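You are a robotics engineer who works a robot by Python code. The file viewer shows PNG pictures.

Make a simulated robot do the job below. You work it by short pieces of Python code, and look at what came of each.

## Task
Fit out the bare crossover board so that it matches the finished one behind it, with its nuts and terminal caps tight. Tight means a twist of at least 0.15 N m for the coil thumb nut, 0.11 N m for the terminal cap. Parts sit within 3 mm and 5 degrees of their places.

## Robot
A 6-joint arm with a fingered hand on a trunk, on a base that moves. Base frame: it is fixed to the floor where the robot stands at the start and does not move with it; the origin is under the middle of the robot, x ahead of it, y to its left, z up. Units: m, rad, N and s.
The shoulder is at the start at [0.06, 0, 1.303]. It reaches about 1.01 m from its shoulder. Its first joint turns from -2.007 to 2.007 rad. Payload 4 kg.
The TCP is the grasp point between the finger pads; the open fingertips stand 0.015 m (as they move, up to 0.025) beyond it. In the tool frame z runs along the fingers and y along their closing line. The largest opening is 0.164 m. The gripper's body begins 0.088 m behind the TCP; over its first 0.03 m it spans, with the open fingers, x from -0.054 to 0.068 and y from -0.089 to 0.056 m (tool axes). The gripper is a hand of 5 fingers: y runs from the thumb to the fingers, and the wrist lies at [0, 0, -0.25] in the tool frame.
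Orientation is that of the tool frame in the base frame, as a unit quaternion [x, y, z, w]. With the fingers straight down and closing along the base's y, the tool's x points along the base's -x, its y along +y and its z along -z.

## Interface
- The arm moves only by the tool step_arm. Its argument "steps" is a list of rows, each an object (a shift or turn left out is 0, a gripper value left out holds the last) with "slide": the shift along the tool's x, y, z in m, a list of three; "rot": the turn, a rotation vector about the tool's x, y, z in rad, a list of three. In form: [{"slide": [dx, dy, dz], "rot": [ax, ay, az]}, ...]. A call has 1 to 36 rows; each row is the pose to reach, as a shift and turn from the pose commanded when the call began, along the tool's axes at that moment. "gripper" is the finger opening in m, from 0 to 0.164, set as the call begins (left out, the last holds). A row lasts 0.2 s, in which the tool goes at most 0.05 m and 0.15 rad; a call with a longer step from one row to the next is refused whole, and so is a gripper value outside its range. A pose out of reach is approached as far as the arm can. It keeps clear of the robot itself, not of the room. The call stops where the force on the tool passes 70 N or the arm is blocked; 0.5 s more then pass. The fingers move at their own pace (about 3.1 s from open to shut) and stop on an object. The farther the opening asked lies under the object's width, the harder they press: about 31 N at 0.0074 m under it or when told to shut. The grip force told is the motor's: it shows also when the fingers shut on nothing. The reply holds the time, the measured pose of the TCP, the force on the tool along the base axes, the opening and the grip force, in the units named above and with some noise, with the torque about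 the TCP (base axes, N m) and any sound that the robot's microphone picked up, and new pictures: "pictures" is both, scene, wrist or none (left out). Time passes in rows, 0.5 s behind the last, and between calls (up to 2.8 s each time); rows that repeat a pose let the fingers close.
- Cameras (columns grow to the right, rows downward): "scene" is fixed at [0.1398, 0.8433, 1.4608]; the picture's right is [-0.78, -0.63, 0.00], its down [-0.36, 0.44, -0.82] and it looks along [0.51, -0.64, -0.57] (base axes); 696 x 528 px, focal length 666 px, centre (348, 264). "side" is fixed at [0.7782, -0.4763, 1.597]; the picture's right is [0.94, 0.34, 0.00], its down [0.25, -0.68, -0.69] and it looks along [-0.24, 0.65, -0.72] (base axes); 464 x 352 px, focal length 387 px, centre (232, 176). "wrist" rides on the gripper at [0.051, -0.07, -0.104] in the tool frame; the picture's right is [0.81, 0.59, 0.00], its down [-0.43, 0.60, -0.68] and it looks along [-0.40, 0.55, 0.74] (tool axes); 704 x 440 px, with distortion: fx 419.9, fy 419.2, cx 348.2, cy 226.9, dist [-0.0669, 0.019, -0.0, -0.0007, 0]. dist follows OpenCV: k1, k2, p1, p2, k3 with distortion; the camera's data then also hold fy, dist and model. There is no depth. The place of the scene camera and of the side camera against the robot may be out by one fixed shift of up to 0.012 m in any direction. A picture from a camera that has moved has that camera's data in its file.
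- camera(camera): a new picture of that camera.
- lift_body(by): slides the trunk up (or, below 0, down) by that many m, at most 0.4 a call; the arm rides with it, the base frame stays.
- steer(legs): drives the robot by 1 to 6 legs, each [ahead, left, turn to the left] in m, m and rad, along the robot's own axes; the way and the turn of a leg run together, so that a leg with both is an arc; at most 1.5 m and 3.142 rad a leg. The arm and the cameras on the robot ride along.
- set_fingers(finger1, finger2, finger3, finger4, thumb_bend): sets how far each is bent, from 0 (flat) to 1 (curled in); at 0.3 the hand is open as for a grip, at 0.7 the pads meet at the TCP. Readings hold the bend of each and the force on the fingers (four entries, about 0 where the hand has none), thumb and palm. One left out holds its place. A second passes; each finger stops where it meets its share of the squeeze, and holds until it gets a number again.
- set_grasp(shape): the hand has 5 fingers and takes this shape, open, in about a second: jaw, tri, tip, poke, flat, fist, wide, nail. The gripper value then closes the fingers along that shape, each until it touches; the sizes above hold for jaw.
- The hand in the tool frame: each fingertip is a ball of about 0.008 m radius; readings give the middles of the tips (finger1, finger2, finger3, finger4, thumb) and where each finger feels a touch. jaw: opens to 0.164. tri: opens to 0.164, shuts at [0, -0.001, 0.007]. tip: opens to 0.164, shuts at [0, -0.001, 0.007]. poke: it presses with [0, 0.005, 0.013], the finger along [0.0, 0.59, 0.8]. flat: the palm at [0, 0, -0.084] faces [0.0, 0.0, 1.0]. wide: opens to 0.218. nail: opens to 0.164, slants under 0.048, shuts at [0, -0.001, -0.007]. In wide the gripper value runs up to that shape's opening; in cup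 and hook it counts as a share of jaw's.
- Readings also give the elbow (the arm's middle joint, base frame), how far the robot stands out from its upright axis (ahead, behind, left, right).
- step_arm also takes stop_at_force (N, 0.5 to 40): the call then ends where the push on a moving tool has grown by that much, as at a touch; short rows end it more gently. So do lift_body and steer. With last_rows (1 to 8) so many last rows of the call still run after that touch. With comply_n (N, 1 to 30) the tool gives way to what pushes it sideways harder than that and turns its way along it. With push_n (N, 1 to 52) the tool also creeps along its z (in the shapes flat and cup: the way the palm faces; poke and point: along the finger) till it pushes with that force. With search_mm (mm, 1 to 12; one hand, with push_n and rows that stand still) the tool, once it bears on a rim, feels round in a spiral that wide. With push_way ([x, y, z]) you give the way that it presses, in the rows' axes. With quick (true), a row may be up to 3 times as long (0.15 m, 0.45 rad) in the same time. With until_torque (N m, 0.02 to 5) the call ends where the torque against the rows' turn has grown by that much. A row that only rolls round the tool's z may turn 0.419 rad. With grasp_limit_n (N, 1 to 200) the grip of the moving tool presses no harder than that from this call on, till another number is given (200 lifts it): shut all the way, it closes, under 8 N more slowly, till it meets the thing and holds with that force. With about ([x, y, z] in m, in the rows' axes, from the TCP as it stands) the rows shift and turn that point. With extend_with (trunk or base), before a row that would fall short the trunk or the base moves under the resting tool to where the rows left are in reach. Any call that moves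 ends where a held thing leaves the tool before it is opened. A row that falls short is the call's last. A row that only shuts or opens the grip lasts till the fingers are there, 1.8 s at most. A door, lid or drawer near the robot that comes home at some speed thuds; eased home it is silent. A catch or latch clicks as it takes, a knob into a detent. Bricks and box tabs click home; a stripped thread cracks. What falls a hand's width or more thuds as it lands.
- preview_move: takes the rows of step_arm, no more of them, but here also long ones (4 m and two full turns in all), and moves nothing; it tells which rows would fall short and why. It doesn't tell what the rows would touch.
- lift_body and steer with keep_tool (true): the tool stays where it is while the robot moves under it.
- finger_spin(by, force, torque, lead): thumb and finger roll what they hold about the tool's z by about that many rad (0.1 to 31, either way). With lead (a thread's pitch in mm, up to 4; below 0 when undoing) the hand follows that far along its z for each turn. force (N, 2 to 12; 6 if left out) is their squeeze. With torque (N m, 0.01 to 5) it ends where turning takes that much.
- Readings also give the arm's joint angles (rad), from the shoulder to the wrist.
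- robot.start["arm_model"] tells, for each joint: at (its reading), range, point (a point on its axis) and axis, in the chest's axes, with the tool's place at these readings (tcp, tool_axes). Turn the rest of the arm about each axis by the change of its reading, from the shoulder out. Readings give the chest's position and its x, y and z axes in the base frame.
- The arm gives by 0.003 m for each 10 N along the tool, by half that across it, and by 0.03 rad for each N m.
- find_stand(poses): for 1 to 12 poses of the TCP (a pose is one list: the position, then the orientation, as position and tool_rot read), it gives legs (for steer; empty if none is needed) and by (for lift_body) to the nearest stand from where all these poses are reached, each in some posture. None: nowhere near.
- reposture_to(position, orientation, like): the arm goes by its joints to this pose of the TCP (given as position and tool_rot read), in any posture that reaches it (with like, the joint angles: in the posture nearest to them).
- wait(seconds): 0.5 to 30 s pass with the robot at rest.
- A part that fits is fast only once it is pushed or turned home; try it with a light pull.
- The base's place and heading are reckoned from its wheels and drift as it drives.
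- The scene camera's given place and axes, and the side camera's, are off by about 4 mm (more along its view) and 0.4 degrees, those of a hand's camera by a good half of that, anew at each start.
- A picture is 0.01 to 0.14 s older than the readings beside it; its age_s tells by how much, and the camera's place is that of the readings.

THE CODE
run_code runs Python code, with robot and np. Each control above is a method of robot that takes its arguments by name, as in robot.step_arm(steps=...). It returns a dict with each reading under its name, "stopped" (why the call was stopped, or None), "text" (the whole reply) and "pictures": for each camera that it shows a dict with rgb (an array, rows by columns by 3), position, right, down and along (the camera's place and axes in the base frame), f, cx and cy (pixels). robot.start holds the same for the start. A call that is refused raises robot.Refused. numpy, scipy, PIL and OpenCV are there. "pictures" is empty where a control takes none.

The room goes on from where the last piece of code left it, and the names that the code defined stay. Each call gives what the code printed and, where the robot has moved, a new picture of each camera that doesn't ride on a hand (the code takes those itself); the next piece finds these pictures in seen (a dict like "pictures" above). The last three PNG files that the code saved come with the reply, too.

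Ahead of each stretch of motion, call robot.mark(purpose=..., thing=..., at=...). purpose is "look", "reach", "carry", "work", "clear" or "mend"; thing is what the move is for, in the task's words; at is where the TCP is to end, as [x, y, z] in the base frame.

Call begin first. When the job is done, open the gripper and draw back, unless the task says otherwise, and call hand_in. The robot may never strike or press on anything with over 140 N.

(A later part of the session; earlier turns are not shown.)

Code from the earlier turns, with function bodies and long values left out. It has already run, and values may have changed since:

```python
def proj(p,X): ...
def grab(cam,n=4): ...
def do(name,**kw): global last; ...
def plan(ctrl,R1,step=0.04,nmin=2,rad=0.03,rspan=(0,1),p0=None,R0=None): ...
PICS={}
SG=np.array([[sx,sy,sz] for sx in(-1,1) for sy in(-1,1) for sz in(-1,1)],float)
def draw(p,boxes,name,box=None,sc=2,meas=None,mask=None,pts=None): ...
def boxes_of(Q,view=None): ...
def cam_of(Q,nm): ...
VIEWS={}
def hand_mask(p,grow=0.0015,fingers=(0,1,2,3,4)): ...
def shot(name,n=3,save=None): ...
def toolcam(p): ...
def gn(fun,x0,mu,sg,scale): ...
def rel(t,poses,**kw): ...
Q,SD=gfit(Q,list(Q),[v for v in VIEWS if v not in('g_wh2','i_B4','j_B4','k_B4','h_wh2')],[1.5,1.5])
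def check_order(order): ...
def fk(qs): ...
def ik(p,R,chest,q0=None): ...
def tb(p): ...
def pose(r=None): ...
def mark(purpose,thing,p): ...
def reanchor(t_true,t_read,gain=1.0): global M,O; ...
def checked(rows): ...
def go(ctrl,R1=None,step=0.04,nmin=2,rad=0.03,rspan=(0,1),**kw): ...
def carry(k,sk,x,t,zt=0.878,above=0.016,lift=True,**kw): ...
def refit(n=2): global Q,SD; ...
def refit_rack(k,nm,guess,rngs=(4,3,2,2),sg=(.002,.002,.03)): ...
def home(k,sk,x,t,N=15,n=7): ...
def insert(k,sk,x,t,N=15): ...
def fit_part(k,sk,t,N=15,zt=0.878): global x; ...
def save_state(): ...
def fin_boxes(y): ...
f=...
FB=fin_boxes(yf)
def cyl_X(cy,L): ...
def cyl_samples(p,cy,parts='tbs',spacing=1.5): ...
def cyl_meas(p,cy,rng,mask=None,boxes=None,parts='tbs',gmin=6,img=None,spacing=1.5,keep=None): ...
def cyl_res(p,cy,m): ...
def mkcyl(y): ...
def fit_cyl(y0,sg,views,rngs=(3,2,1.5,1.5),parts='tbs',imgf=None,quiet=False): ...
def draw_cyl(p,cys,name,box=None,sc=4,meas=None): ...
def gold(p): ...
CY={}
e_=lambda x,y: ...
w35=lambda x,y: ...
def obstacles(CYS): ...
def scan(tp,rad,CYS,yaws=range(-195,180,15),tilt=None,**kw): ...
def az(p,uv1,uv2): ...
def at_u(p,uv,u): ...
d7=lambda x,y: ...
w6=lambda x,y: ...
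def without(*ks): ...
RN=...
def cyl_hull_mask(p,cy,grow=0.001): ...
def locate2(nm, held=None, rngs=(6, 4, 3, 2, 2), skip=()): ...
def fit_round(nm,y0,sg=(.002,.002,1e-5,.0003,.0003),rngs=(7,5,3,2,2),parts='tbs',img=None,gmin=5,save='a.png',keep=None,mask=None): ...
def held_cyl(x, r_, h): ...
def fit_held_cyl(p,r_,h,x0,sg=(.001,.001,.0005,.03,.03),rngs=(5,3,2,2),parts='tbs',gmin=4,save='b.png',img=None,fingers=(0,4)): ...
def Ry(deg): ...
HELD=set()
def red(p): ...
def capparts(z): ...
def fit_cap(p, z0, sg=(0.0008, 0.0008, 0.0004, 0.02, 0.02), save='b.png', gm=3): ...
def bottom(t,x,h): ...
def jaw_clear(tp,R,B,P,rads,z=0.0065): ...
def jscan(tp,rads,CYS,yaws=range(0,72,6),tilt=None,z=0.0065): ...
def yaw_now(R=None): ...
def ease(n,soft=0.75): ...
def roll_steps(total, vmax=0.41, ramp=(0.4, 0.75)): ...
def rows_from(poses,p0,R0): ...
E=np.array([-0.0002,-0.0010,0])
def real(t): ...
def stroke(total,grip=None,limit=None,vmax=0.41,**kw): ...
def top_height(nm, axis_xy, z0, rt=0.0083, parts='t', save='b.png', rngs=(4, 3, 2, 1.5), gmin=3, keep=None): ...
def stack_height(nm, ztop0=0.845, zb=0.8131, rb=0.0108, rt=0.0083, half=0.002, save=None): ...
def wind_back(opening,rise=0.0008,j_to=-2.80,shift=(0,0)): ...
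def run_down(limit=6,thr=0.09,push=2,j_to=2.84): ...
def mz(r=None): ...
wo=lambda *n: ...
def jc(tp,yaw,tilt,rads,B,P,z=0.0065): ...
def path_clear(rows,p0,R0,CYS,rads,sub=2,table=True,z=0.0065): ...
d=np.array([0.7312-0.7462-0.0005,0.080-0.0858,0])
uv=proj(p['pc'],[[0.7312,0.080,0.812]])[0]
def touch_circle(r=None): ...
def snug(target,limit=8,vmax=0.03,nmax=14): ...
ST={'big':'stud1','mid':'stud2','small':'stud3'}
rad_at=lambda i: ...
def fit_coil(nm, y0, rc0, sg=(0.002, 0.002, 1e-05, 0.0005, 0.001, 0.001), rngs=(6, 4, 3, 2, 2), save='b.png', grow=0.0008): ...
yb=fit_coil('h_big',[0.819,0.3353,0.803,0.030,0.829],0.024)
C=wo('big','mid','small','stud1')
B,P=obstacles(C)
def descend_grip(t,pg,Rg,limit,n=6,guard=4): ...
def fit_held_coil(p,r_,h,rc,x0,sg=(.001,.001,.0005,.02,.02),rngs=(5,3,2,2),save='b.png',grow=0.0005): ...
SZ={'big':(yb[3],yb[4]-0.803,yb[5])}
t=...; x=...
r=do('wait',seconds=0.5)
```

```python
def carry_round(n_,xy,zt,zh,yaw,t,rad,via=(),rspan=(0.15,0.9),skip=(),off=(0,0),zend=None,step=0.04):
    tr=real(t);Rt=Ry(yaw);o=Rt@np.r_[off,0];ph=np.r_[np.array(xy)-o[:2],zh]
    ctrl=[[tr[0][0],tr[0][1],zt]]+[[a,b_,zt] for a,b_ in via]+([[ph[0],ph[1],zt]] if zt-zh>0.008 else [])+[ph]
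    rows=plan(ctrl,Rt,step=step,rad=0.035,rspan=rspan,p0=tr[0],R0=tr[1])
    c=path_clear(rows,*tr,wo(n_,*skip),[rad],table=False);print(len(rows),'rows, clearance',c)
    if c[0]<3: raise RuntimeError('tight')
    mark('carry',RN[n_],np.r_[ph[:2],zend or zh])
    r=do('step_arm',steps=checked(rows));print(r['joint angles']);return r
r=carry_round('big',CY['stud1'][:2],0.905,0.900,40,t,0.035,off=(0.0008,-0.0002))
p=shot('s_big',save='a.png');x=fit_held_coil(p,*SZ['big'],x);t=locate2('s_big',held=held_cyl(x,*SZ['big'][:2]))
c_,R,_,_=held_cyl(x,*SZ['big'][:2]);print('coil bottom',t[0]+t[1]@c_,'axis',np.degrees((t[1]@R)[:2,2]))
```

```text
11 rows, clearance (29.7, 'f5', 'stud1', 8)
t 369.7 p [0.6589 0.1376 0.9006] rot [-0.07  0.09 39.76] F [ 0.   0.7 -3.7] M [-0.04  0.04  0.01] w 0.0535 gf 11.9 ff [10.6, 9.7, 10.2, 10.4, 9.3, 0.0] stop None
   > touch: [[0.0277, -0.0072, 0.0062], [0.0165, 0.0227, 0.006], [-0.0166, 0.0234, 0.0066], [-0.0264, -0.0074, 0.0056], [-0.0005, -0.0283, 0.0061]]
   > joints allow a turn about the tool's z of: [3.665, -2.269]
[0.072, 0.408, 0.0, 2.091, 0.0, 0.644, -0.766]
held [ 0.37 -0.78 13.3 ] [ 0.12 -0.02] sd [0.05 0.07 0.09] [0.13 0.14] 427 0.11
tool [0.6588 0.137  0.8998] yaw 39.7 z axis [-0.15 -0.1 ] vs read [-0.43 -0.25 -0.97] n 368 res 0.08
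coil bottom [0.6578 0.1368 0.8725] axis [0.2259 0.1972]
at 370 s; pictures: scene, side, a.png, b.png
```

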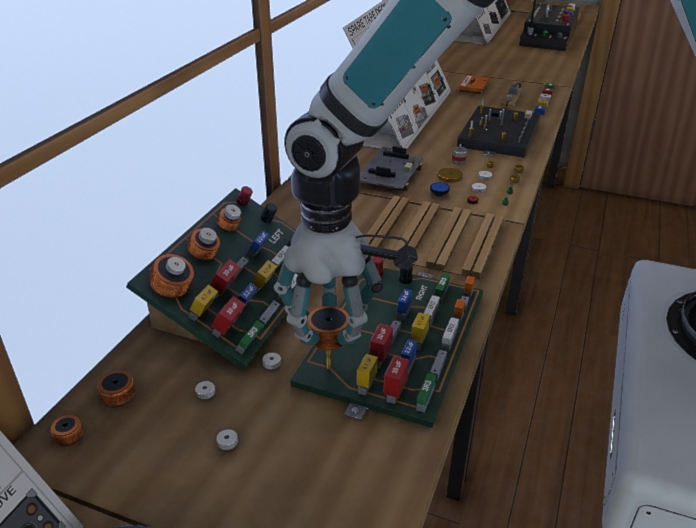

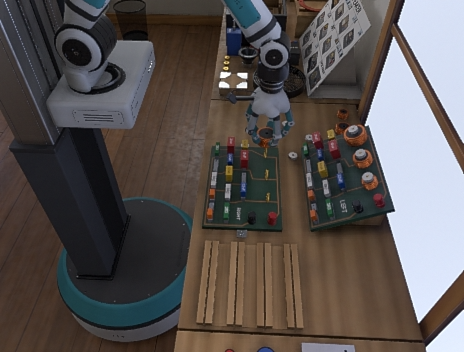

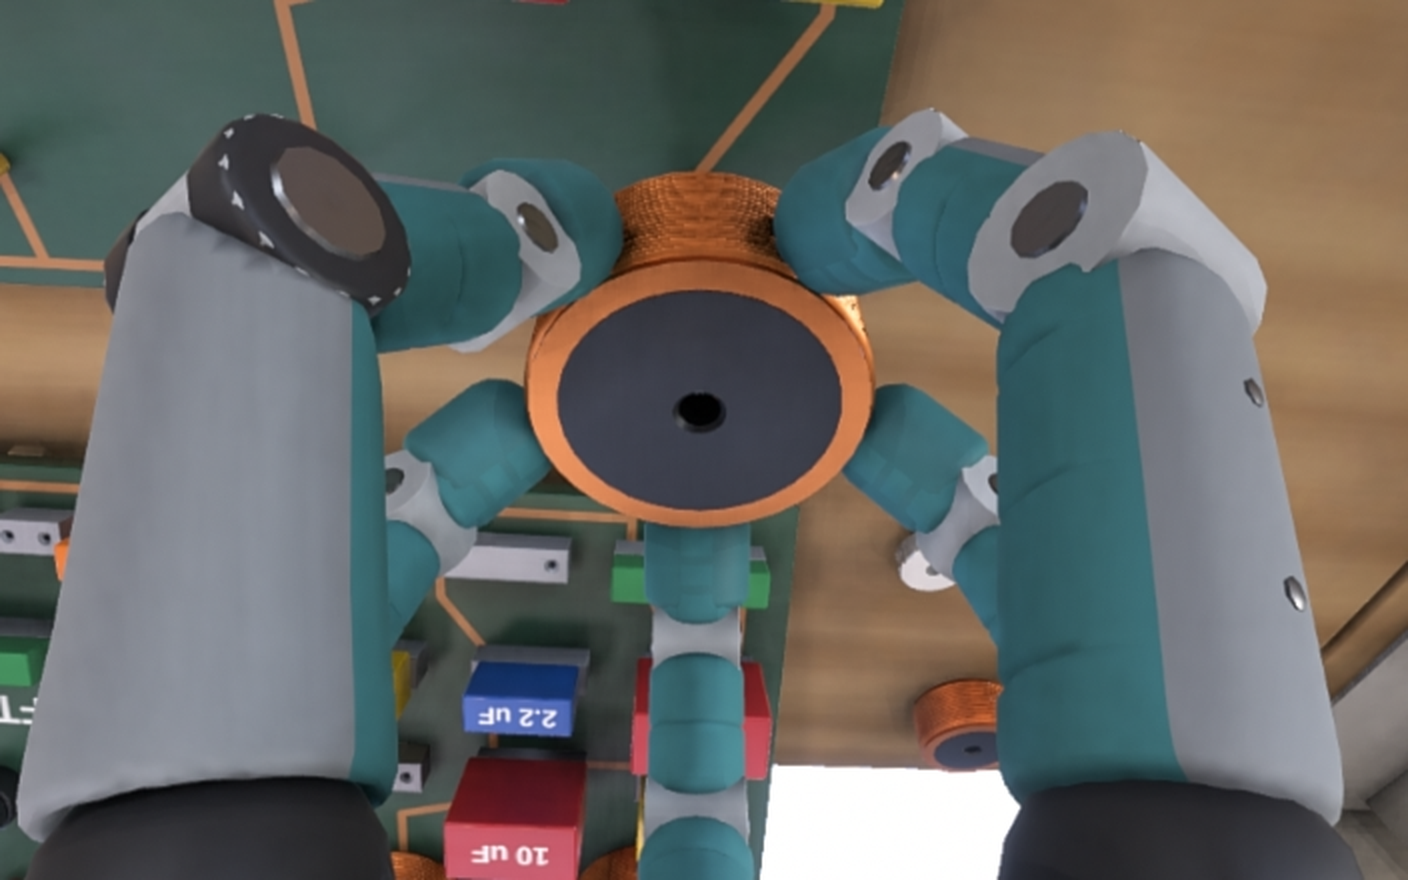

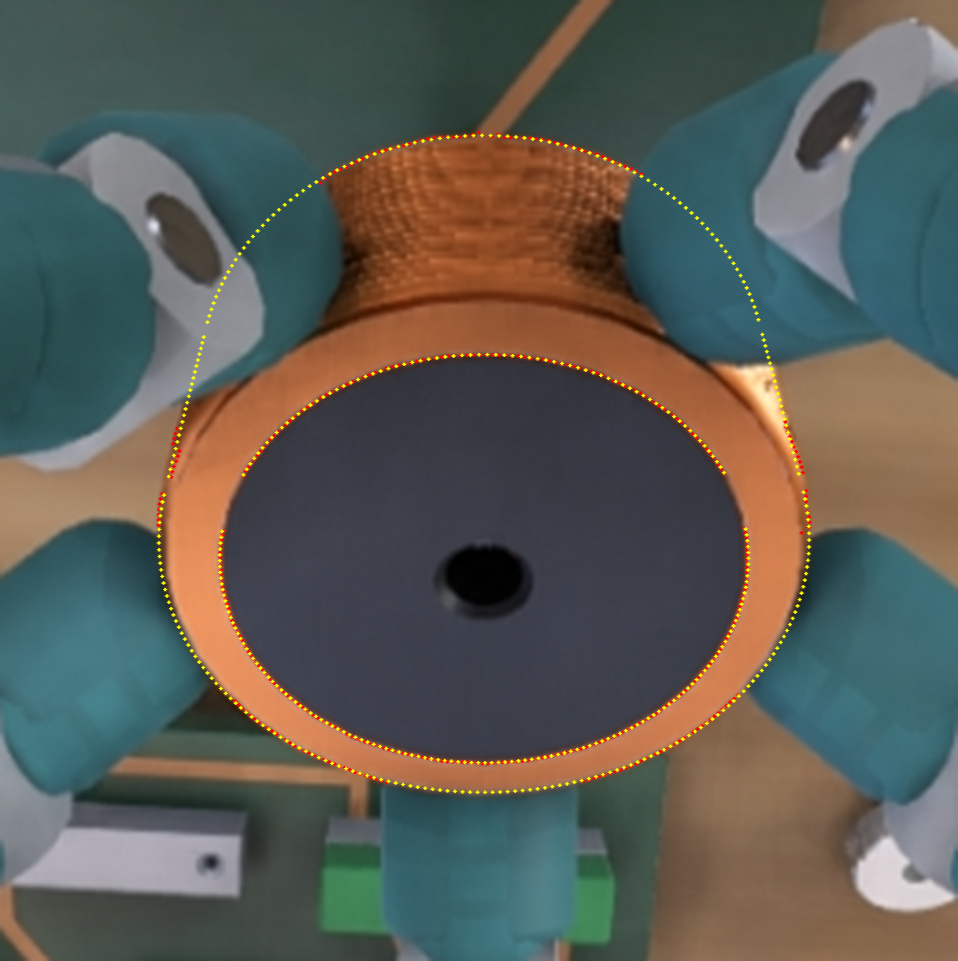

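```python
def stud_views(n_):
    y=CY[n_];out=[]
    for nm,q in PICS.items():
        pc=q.get('pc') or (cam_of(Q,nm) if nm in VIEWS else None)
        if pc is None or nm in('s_big','g_big','h_big'): continue
        X=np.array([[y[0],y[1],0.815],[y[0],y[1],0.835],[y[0],y[1],y[4]]]);D=X[1]-pc['position']
        if D@pc['along']/np.linalg.norm(D)<0.68: continue
        uv=proj(pc,X)
        if (uv<5).any() or (uv[:,0]>699).any() or (uv[:,1]>435).any(): continue
        mk=q.get('mask');mk=VIEWS[nm]['mask'] if mk is None else mk
        if mk[uv[:,1].astype(int),uv[:,0].astype(int)].sum()>0: continue
        out.append((round(float(np.linalg.norm(D)),3),nm,pc,mk))
    return sorted(out,key=lambda a:a[0])
def refit_stud(n_,nmax=10):
    vs=stud_views(n_)[:nmax];y=CY[n_].copy();y[2]=0.8135;mu=y.copy();B=boxes_of(Q)
    for rng in(3,2,1.5):
        ms=[(nm,pc,cyl_meas(pc,mkcyl(y),rng,mk,None,'bs',8,gold(pc),1.5)) for d_,nm,pc,mk in vs];ms=[m for m in ms if m[2] is not None]
        y,sd,res=gn(lambda z:np.concatenate([cyl_res(pc,mkcyl(z),m) for nm,pc,m in ms]),y,mu,np.array([.002,.002,.0005,.0003,1e-5]),0.4*rng)
    print(n_,np.round(y,4),'moved',np.round((y-mu)*1000,2)[:2],'sd',np.round(sd[:2]*1000,2),np.median(np.abs(res)),[(d_,nm) for d_,nm,_,_ in vs]);return y
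NS={n_:refit_stud(n_) for n_ in('stud1','stud2','stud3')}
for nm in('h_capK','j','g_capK','h_capK2'):
    if PICS[nm].get('pc') is not None: fit_round(nm,[0.6612,0.0459,0.8135,0.0031,0.8506],sg=(.002,.002,1e-5,.0002,1e-5),rngs=(4,3,2,2),parts='bs',img=gold(PICS[nm]),save=None)
```

```text
stud1 [0.6596 0.1358 0.8135 0.0032 0.8566] moved [0.08 0.  ] sd [0.46 0.05] 0.16022637755083108 [(0.194, 's_A2'), (0.215, 's_B2')]
stud2 [0.6611 0.0459 0.8132 0.0031 0.8506] moved [-0.08 -0.01] sd [0.02 0.04] 0.4027015552753517 [(0.125, 'g_capK'), (0.135, 'j'), (0.139, 'h_capK2'), (0.162, 'h_capK'), (0.187, 's_A4'), (0.238, 's_B2'), (0.241, 's_A1'), (0.263, 'i'), (0.269, 's_capK'), (0.273, 's_B1')]
stud3 [ 0.6631 -0.0341  0.8136  0.0031  0.8466] moved [-0.09  0.04] sd [0.27 0.21] 0.20313108944038843 [(0.216, 's_B5'), (0.267, 's_C3'), (0.282, 's_B2')]
round [0.6614 0.0463 0.8135 0.0031 0.8506] moved [ 0.2  0.4 -0.  -0.   0. ] 126 0.1
round [0.6613 0.0463 0.8135 0.0031 0.8506] moved [ 0.1  0.4 -0.  -0.  -0. ] 159 0.11
round [0.661  0.0462 0.8135 0.003  0.8506] moved [-0.2  0.3 -0.  -0.1 -0. ] 189 0.1
round [0.661  0.046  0.8135 0.0031 0.8506] moved [-0.2  0.1 -0.  -0.  -0. ] 150 0.07
at 370 s; pictures: none, as the robot has not moved
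```

```python
g=grab('scene',8);pcs=dict(cam_of(Q,'s0'));pcs['rgb']=g['rgb'];pcs.pop('fimg',None)
def lateral(pc,y,z0,z1,img):
    cy=mkcyl([y[0],y[1],z0,0.0031,z1]);d=np.zeros(2);rt=np.array(pc['right'])*[1,1,0];rt/=np.linalg.norm(rt)
    for rng in(2.5,2,1.5):
        f=lambda d:mkcyl(np.r_[y[:2]+d[0]*rt[:2],z0,0.0031+d[1],z1]);m=cyl_meas(pc,f(d),rng,None,None,'s',6,img,0.7)
        d,sd,res=gn(lambda e:cyl_res(pc,f(e),m),d,np.zeros(2),np.array([.002,.0006]),0.5)
    return np.round(d*1000,2),np.round(rt,2)
for n_ in('stud1','stud2','stud3'): print(n_,'scene now',lateral(pcs,NS[n_],0.816,0.845,gold(pcs)),'start',lateral(cam_of(Q,'s0'),NS[n_],0.816,0.845,gold(cam_of(Q,'s0')))[0],'side',lateral(cam_of(Q,'d0'),NS[n_],0.816,0.845,gold(cam_of(Q,'d0'))))
cw=world_cyl=(t[0]+t[1]@c_,t[1]@R,SZ['big'][0],SZ['big'][1])
core=(cw[0]+cw[1][:,2]*(cw[3]-0.002),cw[1],SZ['big'][2],0.002)
d=np.zeros(2)
for rng in(2.5,2,1.5):
    f=lambda d:(core[0]+np.r_[d,0],)+core[1:];m=cyl_meas(pcs,f(d),rng,None,None,'t',10,None,0.7)
    d,sd,res=gn(lambda e:cyl_res(pcs,f(e),m),d,np.zeros(2),np.array([.002,.002]),0.3)
print('core in scene, shift',np.round(d*1000,2),'along right',round(d@np.array(pcs['right'][:2])*1000,2))
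uv=proj(pcs,[[0.6595,0.1358,0.86]])[0];draw(pcs,{},'a.png',box=(uv[0]-50,uv[1]-55,uv[0]+50,uv[1]+45),sc=9,pts=np.r_[cyl_X(f(d),cyl_samples(pcs,f(d),'t',1)[0]),cyl_X(mkcyl(NS['stud1']),cyl_samples(pcs,mkcyl(NS['stud1']),'s',1)[0])])
```

```text
stud1 scene now (array([-0.66, -0.19]), array([-0.93, -0.37,  0.  ])) start [-0.5  -0.11] side (array([0.6 , 0.55]), array([1.  , 0.04, 0.  ]))
stud2 scene now (array([-2.35,  0.21]), array([-0.93, -0.37,  0.  ])) start [-0.42 -0.04] side (array([0.85, 0.54]), array([1.  , 0.04, 0.  ]))
Traceback (most recent call last):
  File "code107", line 8, in <module>
    for n_ in('stud1','stud2','stud3'): print(n_,'scene now',lateral(pcs,NS[n_],0.816,0.845,gold(pcs)),'start',lateral(cam_of(Q,'s0'),NS[n_],0.816,0.845,gold(cam_of(Q,'s0')))[0],'side',lateral(cam_of(Q,'d0'),NS[n_],0.816,0.845,gold(cam_of(Q,'d0'))))
                                                             ~~~~~~~^^^^^^^^^^^^^^^^^^^^^^^^^^^^^^^^^^
  File "code107", line 6, in lateral
    d,sd,res=gn(lambda e:cyl_res(pc,f(e),m),d,np.zeros(2),np.array([.002,.0006]),0.5)
             ~~^^^^^^^^^^^^^^^^^^^^^^^^^^^^^^^^^^^^^^^^^^^^^^^^^^^^^^^^^^^^^^^^^^^^^^
  File "code107", line 6, in <lambda>
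    d,sd,res=gn(lambda e:cyl_res(pc,f(e),m),d,np.zeros(2),np.array([.002,.0006]),0.5)
                         ~~~~~~~^^^^^^^^^^^
TypeError: 'NoneType' object is not subscriptable
at 370 s; pictures: none, as the robot has not moved
```

```python
for n_ in NS: CY[n_][:2]=NS[n_][:2]
CY['stud2'][:2]=[0.6611,0.0460]
def coil_state(nm,n_,x,save='a.png'):
    p=shot(nm,save=save);x=fit_held_coil(p,*SZ[n_],x);t=locate2(nm,held=held_cyl(x,*SZ[n_][:2]));c_,R,_,_=held_cyl(x,*SZ[n_][:2]);b=t[0]+t[1]@c_
    print('coil bottom',b,'off',np.round((b[:2]-CY[ST[n_]][:2])*1000,2),'axis',np.round(np.degrees((t[1]@R)[:2,2]),2));return x,t,b
def thread_on(n_,x,t,yaw,guard=5):
    c_,R,_,_=held_cyl(x,*SZ[n_][:2]);Rt=Ry(yaw);s=CY[ST[n_]];pt=np.r_[s[:2],0]-Rt@c_;z0=(t[0]+t[1]@c_)[2];top=s[4]+0.001
    zs=[z0-0.002,z0-0.007]+[top+d for d in(0.003,0.0005,-0.002,-0.005) if top+d<z0-0.008]+list(np.arange(top-0.010,0.8175,-0.005))+[0.816,0.814,0.812,0.810]
    return rel(t,[(pt+[0,0,z_],Rt) for z_ in zs],stop_at_force=guard)
r=thread_on('big',x,t,40)
x,t,b=coil_state('i','big',x)
```

```text
t 373.6 p [0.662  0.1357 0.8423] rot [-0.14  0.19 39.76] F [-0.8  0.4 -2.7] M [-0.04 -0.02  0.  ] w 0.0535 gf 11.6 ff [11.3, 10.2, 10.8, 10.9, 9.0, 0.0] stop stopped in row 17: the force on the tool changed by as much as was asked; the commanded pose now lies on the row's line, as far along as the tool got
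   > touch: [[0.027, -0.0075, 0.006], [0.0176, 0.0229, 0.0061], [-0.017, 0.0226, 0.0059], [-0.0263, -0.0086, 0.0059], [0.0004, -0.0278, 0.005]]
   > joints allow a turn about the tool's z of: [3.665, -2.094]
   > stopped in row 17: the force on the tool changed by as much as was asked; the commanded pose now lies on the row's line, as far along as the tool got
held [ 0.3  -0.74 13.33] [-0.12  0.1 ] sd [0.05 0.06 0.09] [0.12 0.14] 426 0.12
tool [0.6608 0.1364 0.8421] yaw 39.7 z axis [-0.25 -0.19] vs read [-0.71  1.06 -0.23] n 418 res 0.15
coil bottom [0.6599 0.1361 0.8146] off [0.38 0.27] axis [0.21 0.04]
at 374 s; pictures: scene, side, a.png, b.png
```

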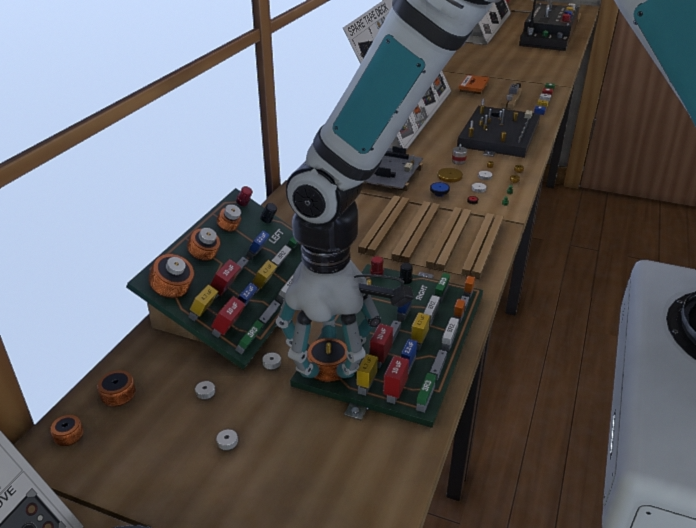

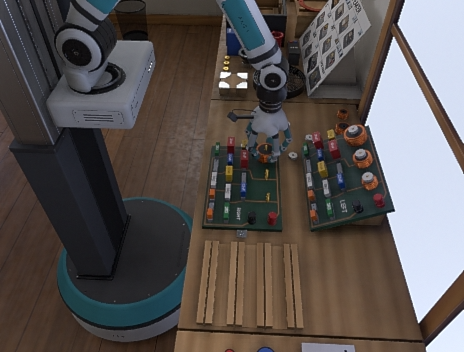

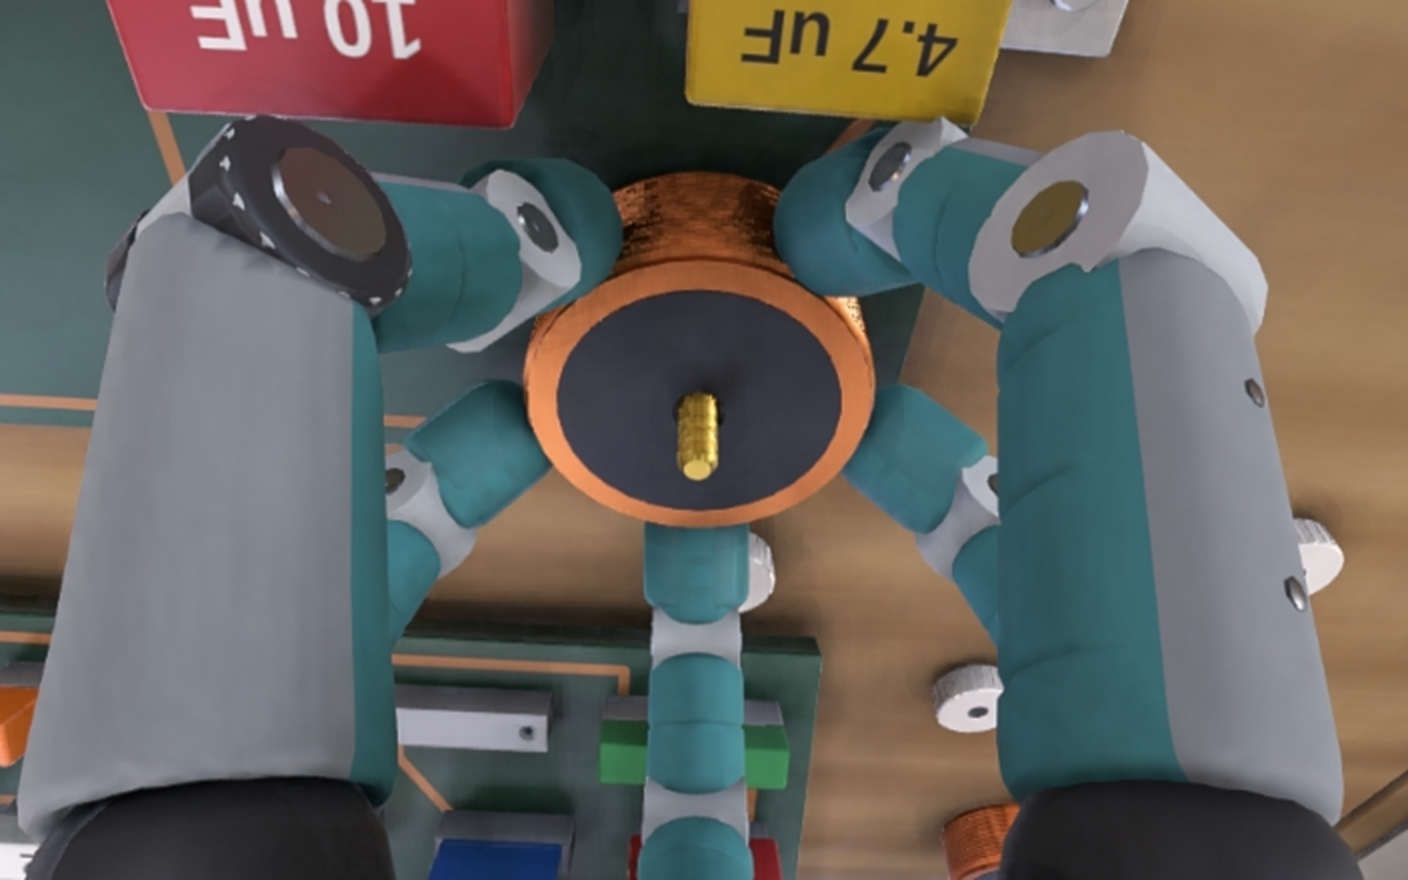

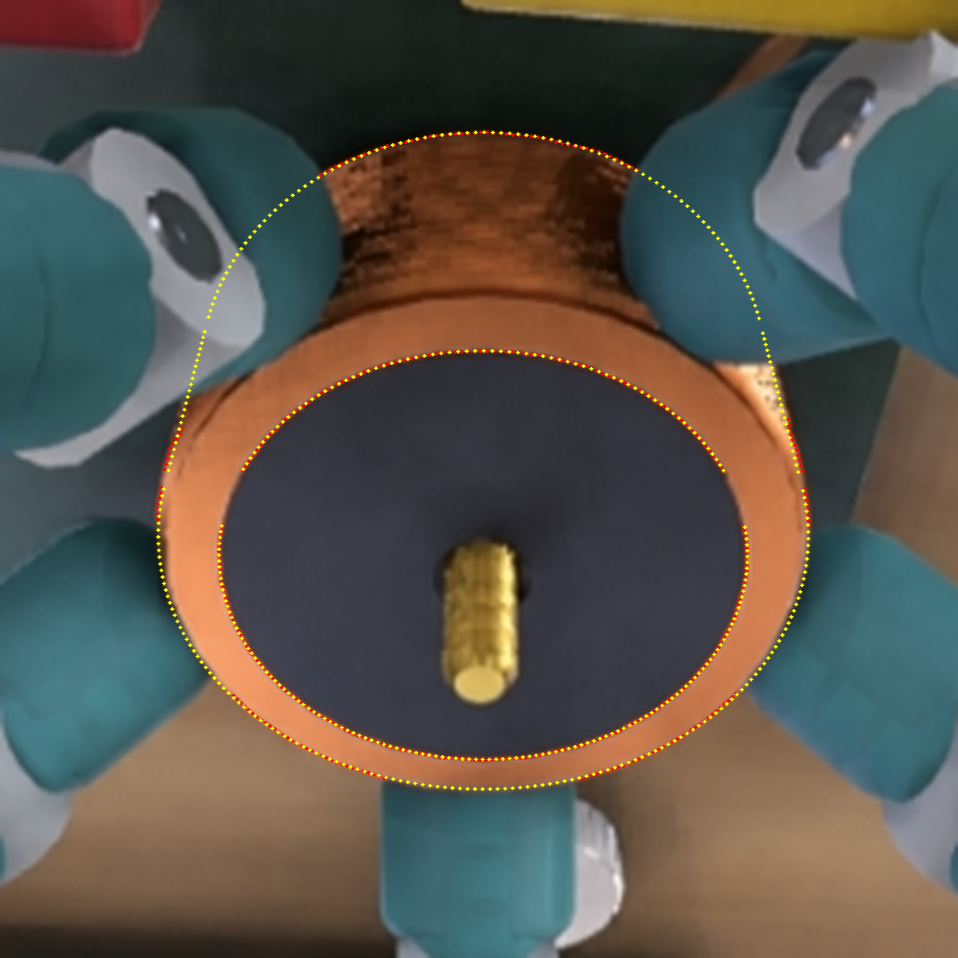

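```python
CY['big']=np.array([0.6595,0.1358,0.8138,SZ['big'][0],0.8138+SZ['big'][1]]);HELD.discard('big')
def leave_reach(prev,n_,ph,yaw,opening,zt,via=(),dwell=2,sink=0.0007,rad=None,rspan=(0.2,0.9),step=0.045,skip=(),zg=None,R1=None,minc=2):
    p0,R0=real(t);Rt=Ry(yaw) if R1 is None else R1
    ctrl=[[p0[0],p0[1],zt]]+[[a,b_,zt] for a,b_ in via]+[[ph[0],ph[1],max(ph[2]+0.012,zt-0.008)],ph]
    rows=[{'slide':[0,0,sink],'rot':[0,0,0]}]*dwell+plan(ctrl,Rt,step=step,rad=0.035,rspan=rspan,p0=p0,R0=R0)
    c=path_clear(rows,p0,R0,wo(prev,*skip),rad or [(opening+0.016)/2]);c2=path_clear(rows[dwell+3:],p0,R0,CY,rad or [(opening+0.016)/2],sub=1);print(len(rows),'rows, clearance',c,c2)
    if min(c[0],c2[0])<minc: raise RuntimeError('tight')
    mark('reach',RN[n_],[ph[0],ph[1],zg or ph[2]])
    r=do('step_arm',steps=checked(rows),gripper=opening);print(r['joint angles']);return r
r=leave_reach('big','mid',np.array([0.9077,0.2762,0.852]),12,0.061,0.888,via=[(0.75,0.25)],zg=0.824)
p=shot('h_mid',save='a.png');t=locate2('h_mid')
ym=fit_coil('h_mid',[0.9077,0.2762,0.803,0.022,0.825],0.017);print(real(t)[0])
```

```text
13 rows, clearance (3.7, 'f1', 'ye1', 0) (18.5, 'f5', 'mid', 7)
t 377.5 p [0.9071 0.2782 0.8528] rot [ 0.32 -0.05 12.24] F [-0.8 -0.5 -0.2] M [0.   0.01 0.  ] w 0.0609 gf 0.1 ff [0.0, 0.1, 0.1, 0.1, 0.0, 0.1] stop None
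   > joints allow a turn about the tool's z of: [2.967, -2.793]
[-0.154, 1.096, 0.0, 0.99, 0.005, 1.052, -0.065]
tool [0.9074 0.2783 0.8529] yaw 12.2 z axis [0.04 0.22] vs read [0. 0. 0.] no landmarks
coil [0.9064 0.2762 0.803  0.0219 0.8259 0.0168] moved [-1.3  0.  -0.  -0.1  0.9 -0.2] 364 0.08
[0.9065 0.2779 0.8529]
at 377 s; pictures: scene, side, a.png, b.png
```

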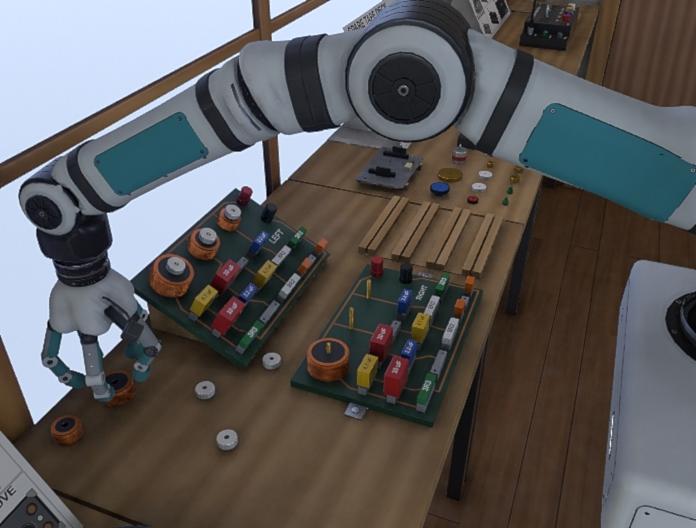

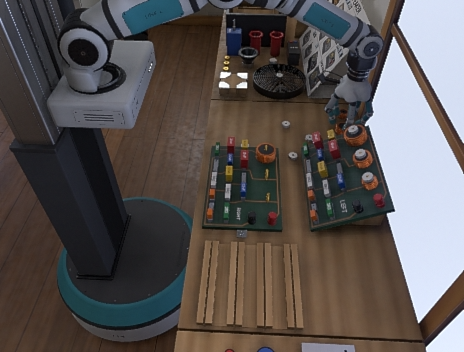

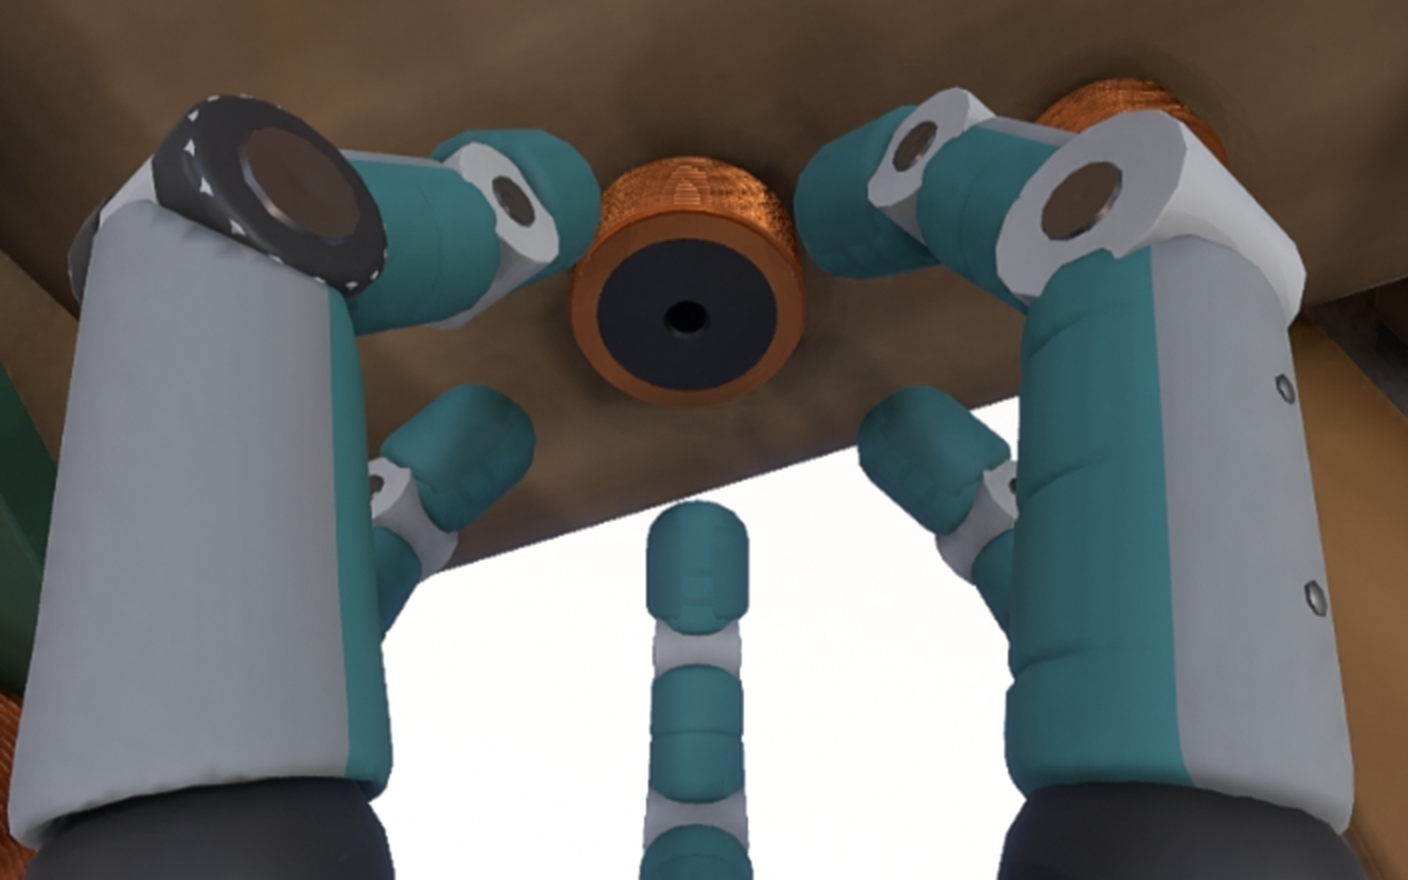

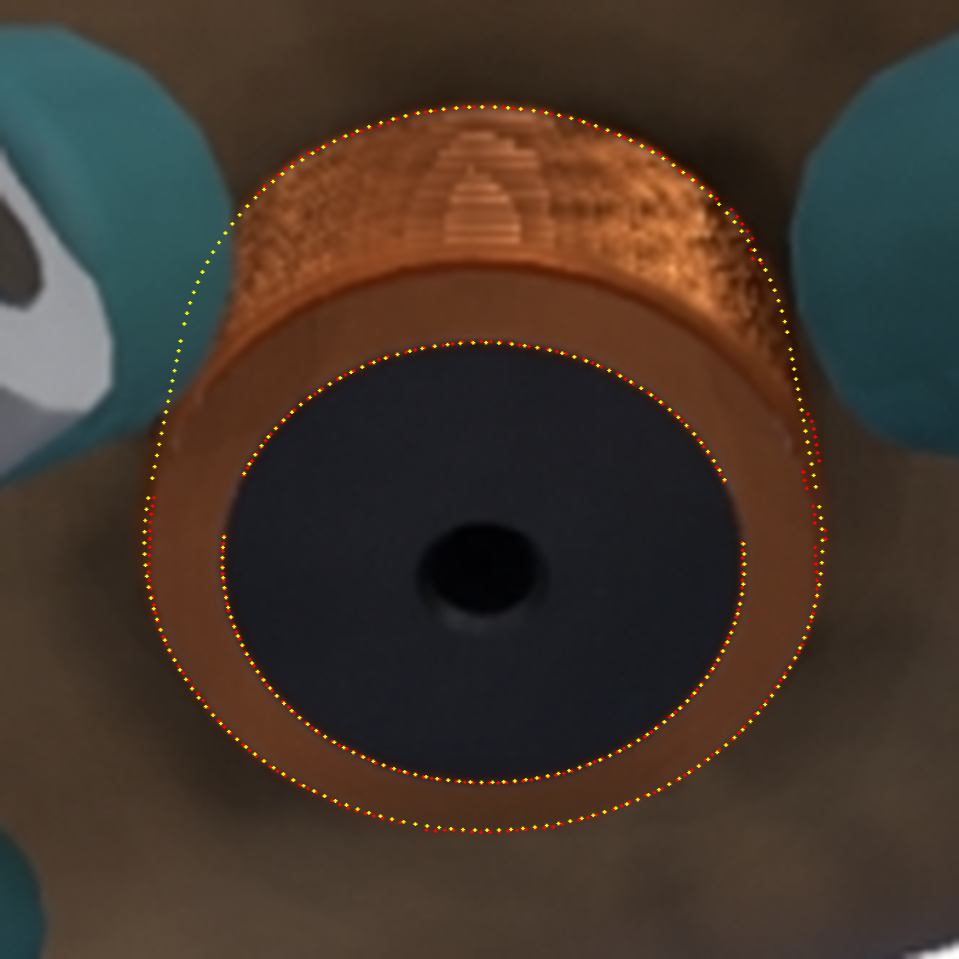

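```python
def descend_grip(t,pg,Rg,limit,n=6,guard=4,still=2):
    tr=real(t)
    r=rel(tr,[(np.r_[tr[0][:2]+(pg[:2]-tr[0][:2])*min(1,f_*2.5),tr[0][2]+(pg[2]-tr[0][2])*f_],Rg) for f_ in ease(n)],stop_at_force=guard)
    if r['stopped']: print('STOPPED');return None
    r=do('step_arm',steps=[{'slide':[0,0,0]}]*still,gripper=0.0,grasp_limit_n=limit);print(r['bend']);return r
CY['mid']=ym[:5].copy();SZ['mid']=(ym[3],ym[4]-0.803,ym[5])
jscan([0.6611,0.046,0.8355],[0.029,0.0325],wo('mid','stud2'))
r=descend_grip(t,np.array([ym[0],ym[1],0.825]),Ry(12),10)
assert r and min(r['finger forces'][:5])>2
HELD.add('mid');print(touch_circle())
p=shot('g_mid');x=fit_held_coil(p,*SZ['mid'],[0,-0.001,p['tool'][0][2]-0.803-SZ['mid'][1]/2,0,0],save=None);t=locate2('g_mid',held=held_cyl(x,*SZ['mid'][:2]))
r=carry_round('mid',CY['stud2'][:2],0.900,0.888,12,t,0.029,via=[(0.735,0.235)],off=(x[:2]-E[:2]),zend=0.8355)
x,t,b=coil_state('s_mid','mid',x)
```

```text
0:8 6:8 12:8 18:8 24:8 30:7 36:4(rd1) 42:2(rd1) 48:2(rd1) 54:5(rd1) 60:8 66:8
t 379.3 p [0.9089 0.2768 0.8241] rot [ 0.39 -0.14 12.34] F [-0.   0.9 -0.2] M [-0.04  0.01  0.07] w 0.0609 gf 0.1 ff [0.1, 0.0, 0.0, 0.0, 0.1, 0.0] stop None
   > joints allow a turn about the tool's z of: [2.967, -2.967]
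t 380.8 p [0.9084 0.2769 0.8239] rot [ 0.39 -0.14 12.34] F [-0.2 -0.  -1.2] M [-0.03 -0.01 -0.02] w 0.0432 gf 10.2 ff [3.8, 5.0, 5.5, 4.6, 4.9, 0.1] stop None
   > mean force: [0.13, -0.06, 0.22]
   > touch: [[0.0213, -0.0072, 0.0057], [0.0127, 0.0176, 0.0058], [-0.014, 0.0186, 0.0078], [-0.0217, -0.0083, 0.0066], [-0.001, -0.0237, 0.0061]]
   > joints allow a turn about the tool's z of: [2.967, -2.967]
[0.6, 0.6, 0.6, 0.6, 0.59]
(array([-0.0007, -0.0006]), np.float64(0.022881559429173283), np.float64(0.0064))
held [-0.15 -1.47 10.8 ] [-0.13 -0.21] sd [0.08 0.1  0.14] [0.23 0.25] 304 0.07
tool [0.9086 0.2769 0.8247] yaw 12.2 z axis [0.21 0.31] vs read [0. 0. 0.] no landmarks
16 rows, clearance (29.8, 'f5', 'stud1', 10)
t 384.9 p [0.6622 0.0459 0.8912] rot [-0.3   0.21 11.73] F [ 0.8 -0.1 -1.3] M [0.02 0.05 0.02] w 0.0424 gf 10.1 ff [7.3, 8.7, 8.8, 9.2, 8.9, 0.0] stop None
   > touch: [[0.0213, -0.0066, 0.0065], [0.0129, 0.0183, 0.0064], [-0.0134, 0.0185, 0.0063], [-0.02, -0.0095, 0.006], [-0.0011, -0.0233, 0.0055]]
   > joints allow a turn about the tool's z of: [3.491, -2.443]
[0.262, 0.463, 0.0, 2.037, -0.012, 0.642, -0.461]
held [-0.06 -1.84 10.85] [-0.14 -0.2 ] sd [0.08 0.11 0.14] [0.2  0.22] 303 0.1
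tool [0.6609 0.0464 0.8904] yaw 11.9 z axis [-0.27 -0.43] vs read [-0.89  0.3  -1.36] n 805 res 0.11
coil bottom [0.659  0.0458 0.8681] off [-2.1  -0.19] axis [0.1  0.59]
at 385 s; pictures: scene, side, a.png, b.png
```

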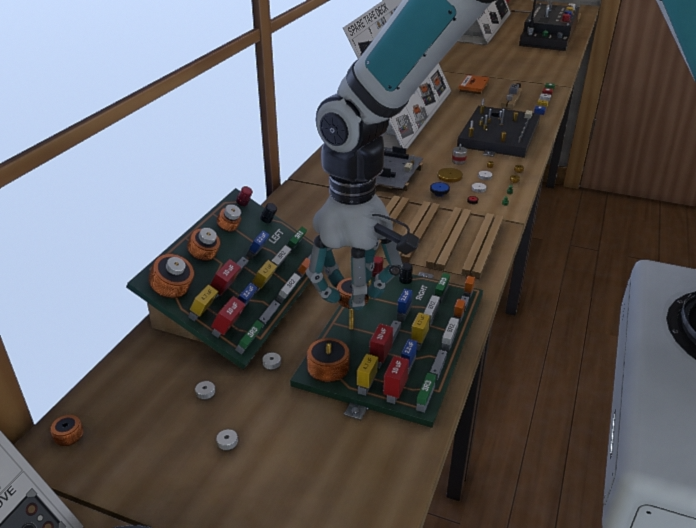

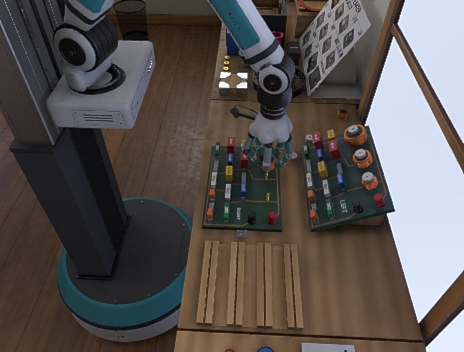

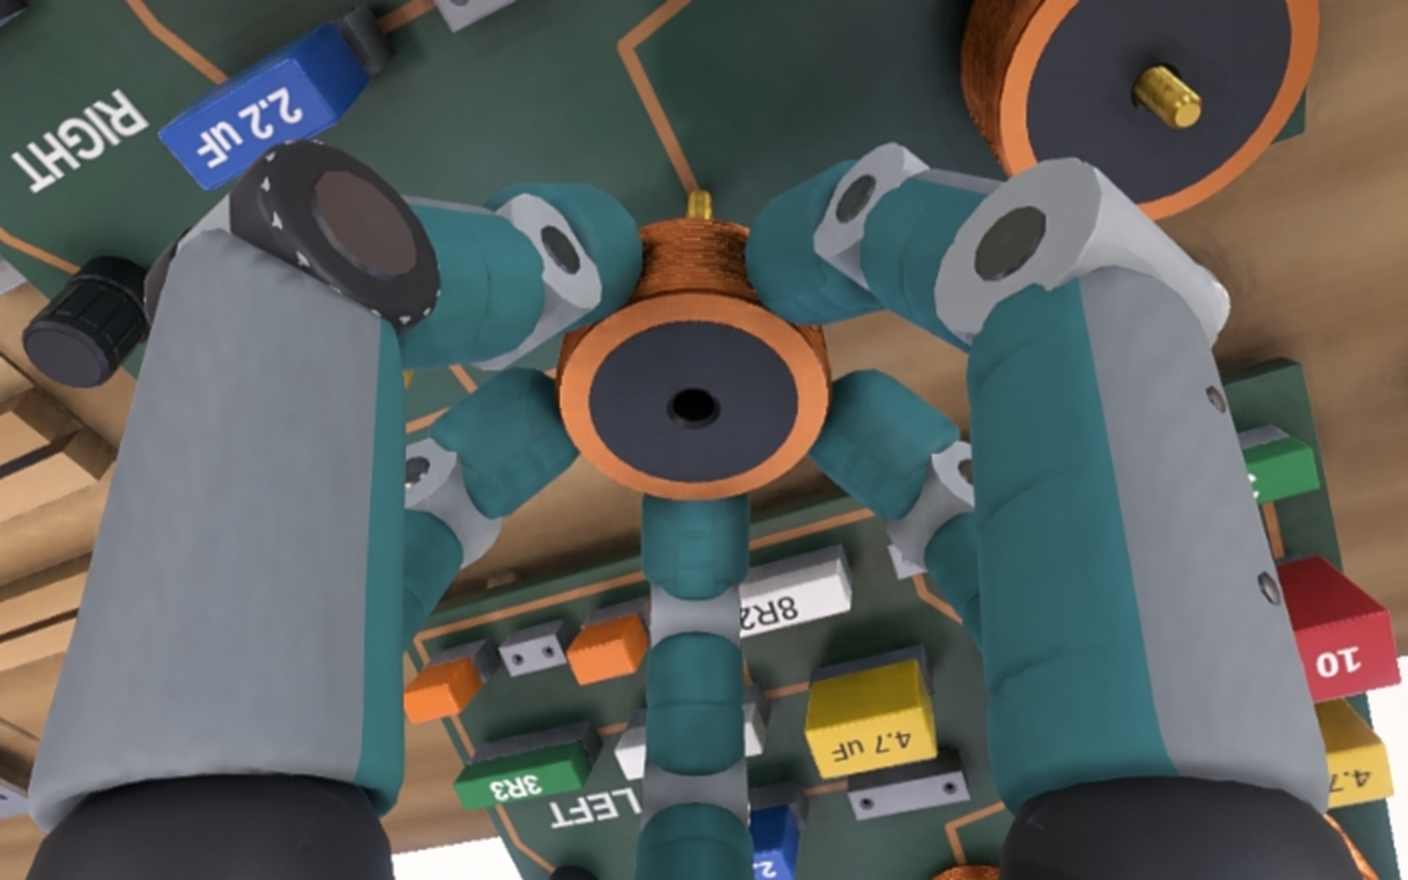

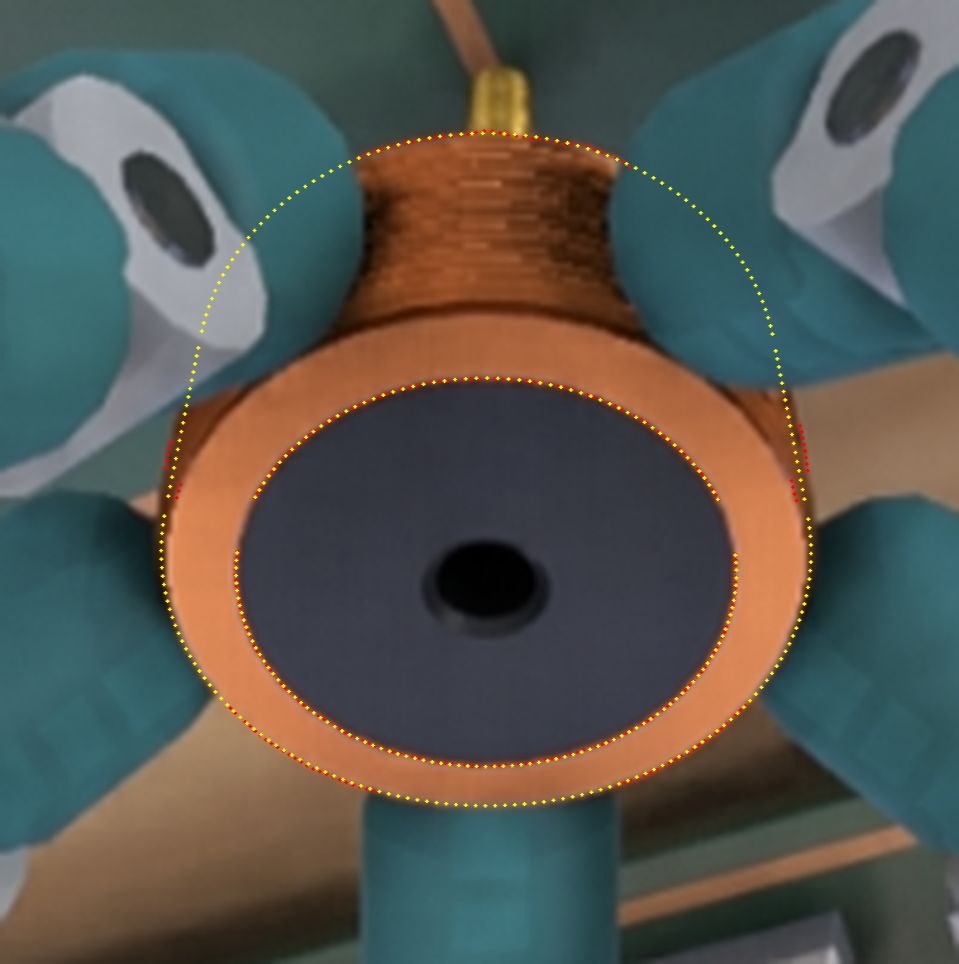

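```python
q=PICS['s_mid'];ys=fit_round('s_mid',[0.6611,0.046,0.8135,0.0031,0.8506],sg=(.002,.002,1e-5,.0001,1e-5),rngs=(3,2,2),parts='bs',img=gold(q),save=None)
assert np.linalg.norm(ys[:2]-CY['stud2'][:2])<0.001
r=thread_on('mid',x,t,12)
x,t,b=coil_state('i','mid',x)
```

```text
round [0.661  0.0456 0.8135 0.0031 0.8506] moved [-0.1 -0.4 -0.  -0.   0. ] 19 0.12
t 388.4 p [0.6631 0.0471 0.8367] rot [ 0.23 -0.12 11.83] F [ 0.6 -0.7  0.4] M [ 0.01  0.07 -0.01] w 0.0418 gf 10.3 ff [7.3, 9.2, 9.0, 9.7, 9.9, 0.1] stop stopped in row 15: the force on the tool changed by as much as was asked; the commanded pose now lies on the row's line, as far along as the tool got
   > touch: [[0.0211, -0.0073, 0.0061], [0.0139, 0.0165, 0.006], [-0.0121, 0.0173, 0.0062], [-0.0212, -0.0091, 0.006], [-0.0008, -0.0248, 0.0063]]
   > joints allow a turn about the tool's z of: [3.491, -2.443]
   > stopped in row 15: the force on the tool changed by as much as was asked; the commanded pose now lies on the row's line, as far along as the tool got
held [ 0.04 -2.08 10.93] [-0.44 -0.56] sd [0.08 0.1  0.14] [0.2  0.22] 297 0.11
tool [0.6631 0.0468 0.8365] yaw 11.8 z axis [-0.12  0.14] vs read [-0.66 -0.19 -0.94] n 717 res 0.15
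coil bottom [0.6612 0.0463 0.8142] off [0.05 0.35] axis [-0.43  0.32]
at 388 s; pictures: scene, side, a.png, b.png
```

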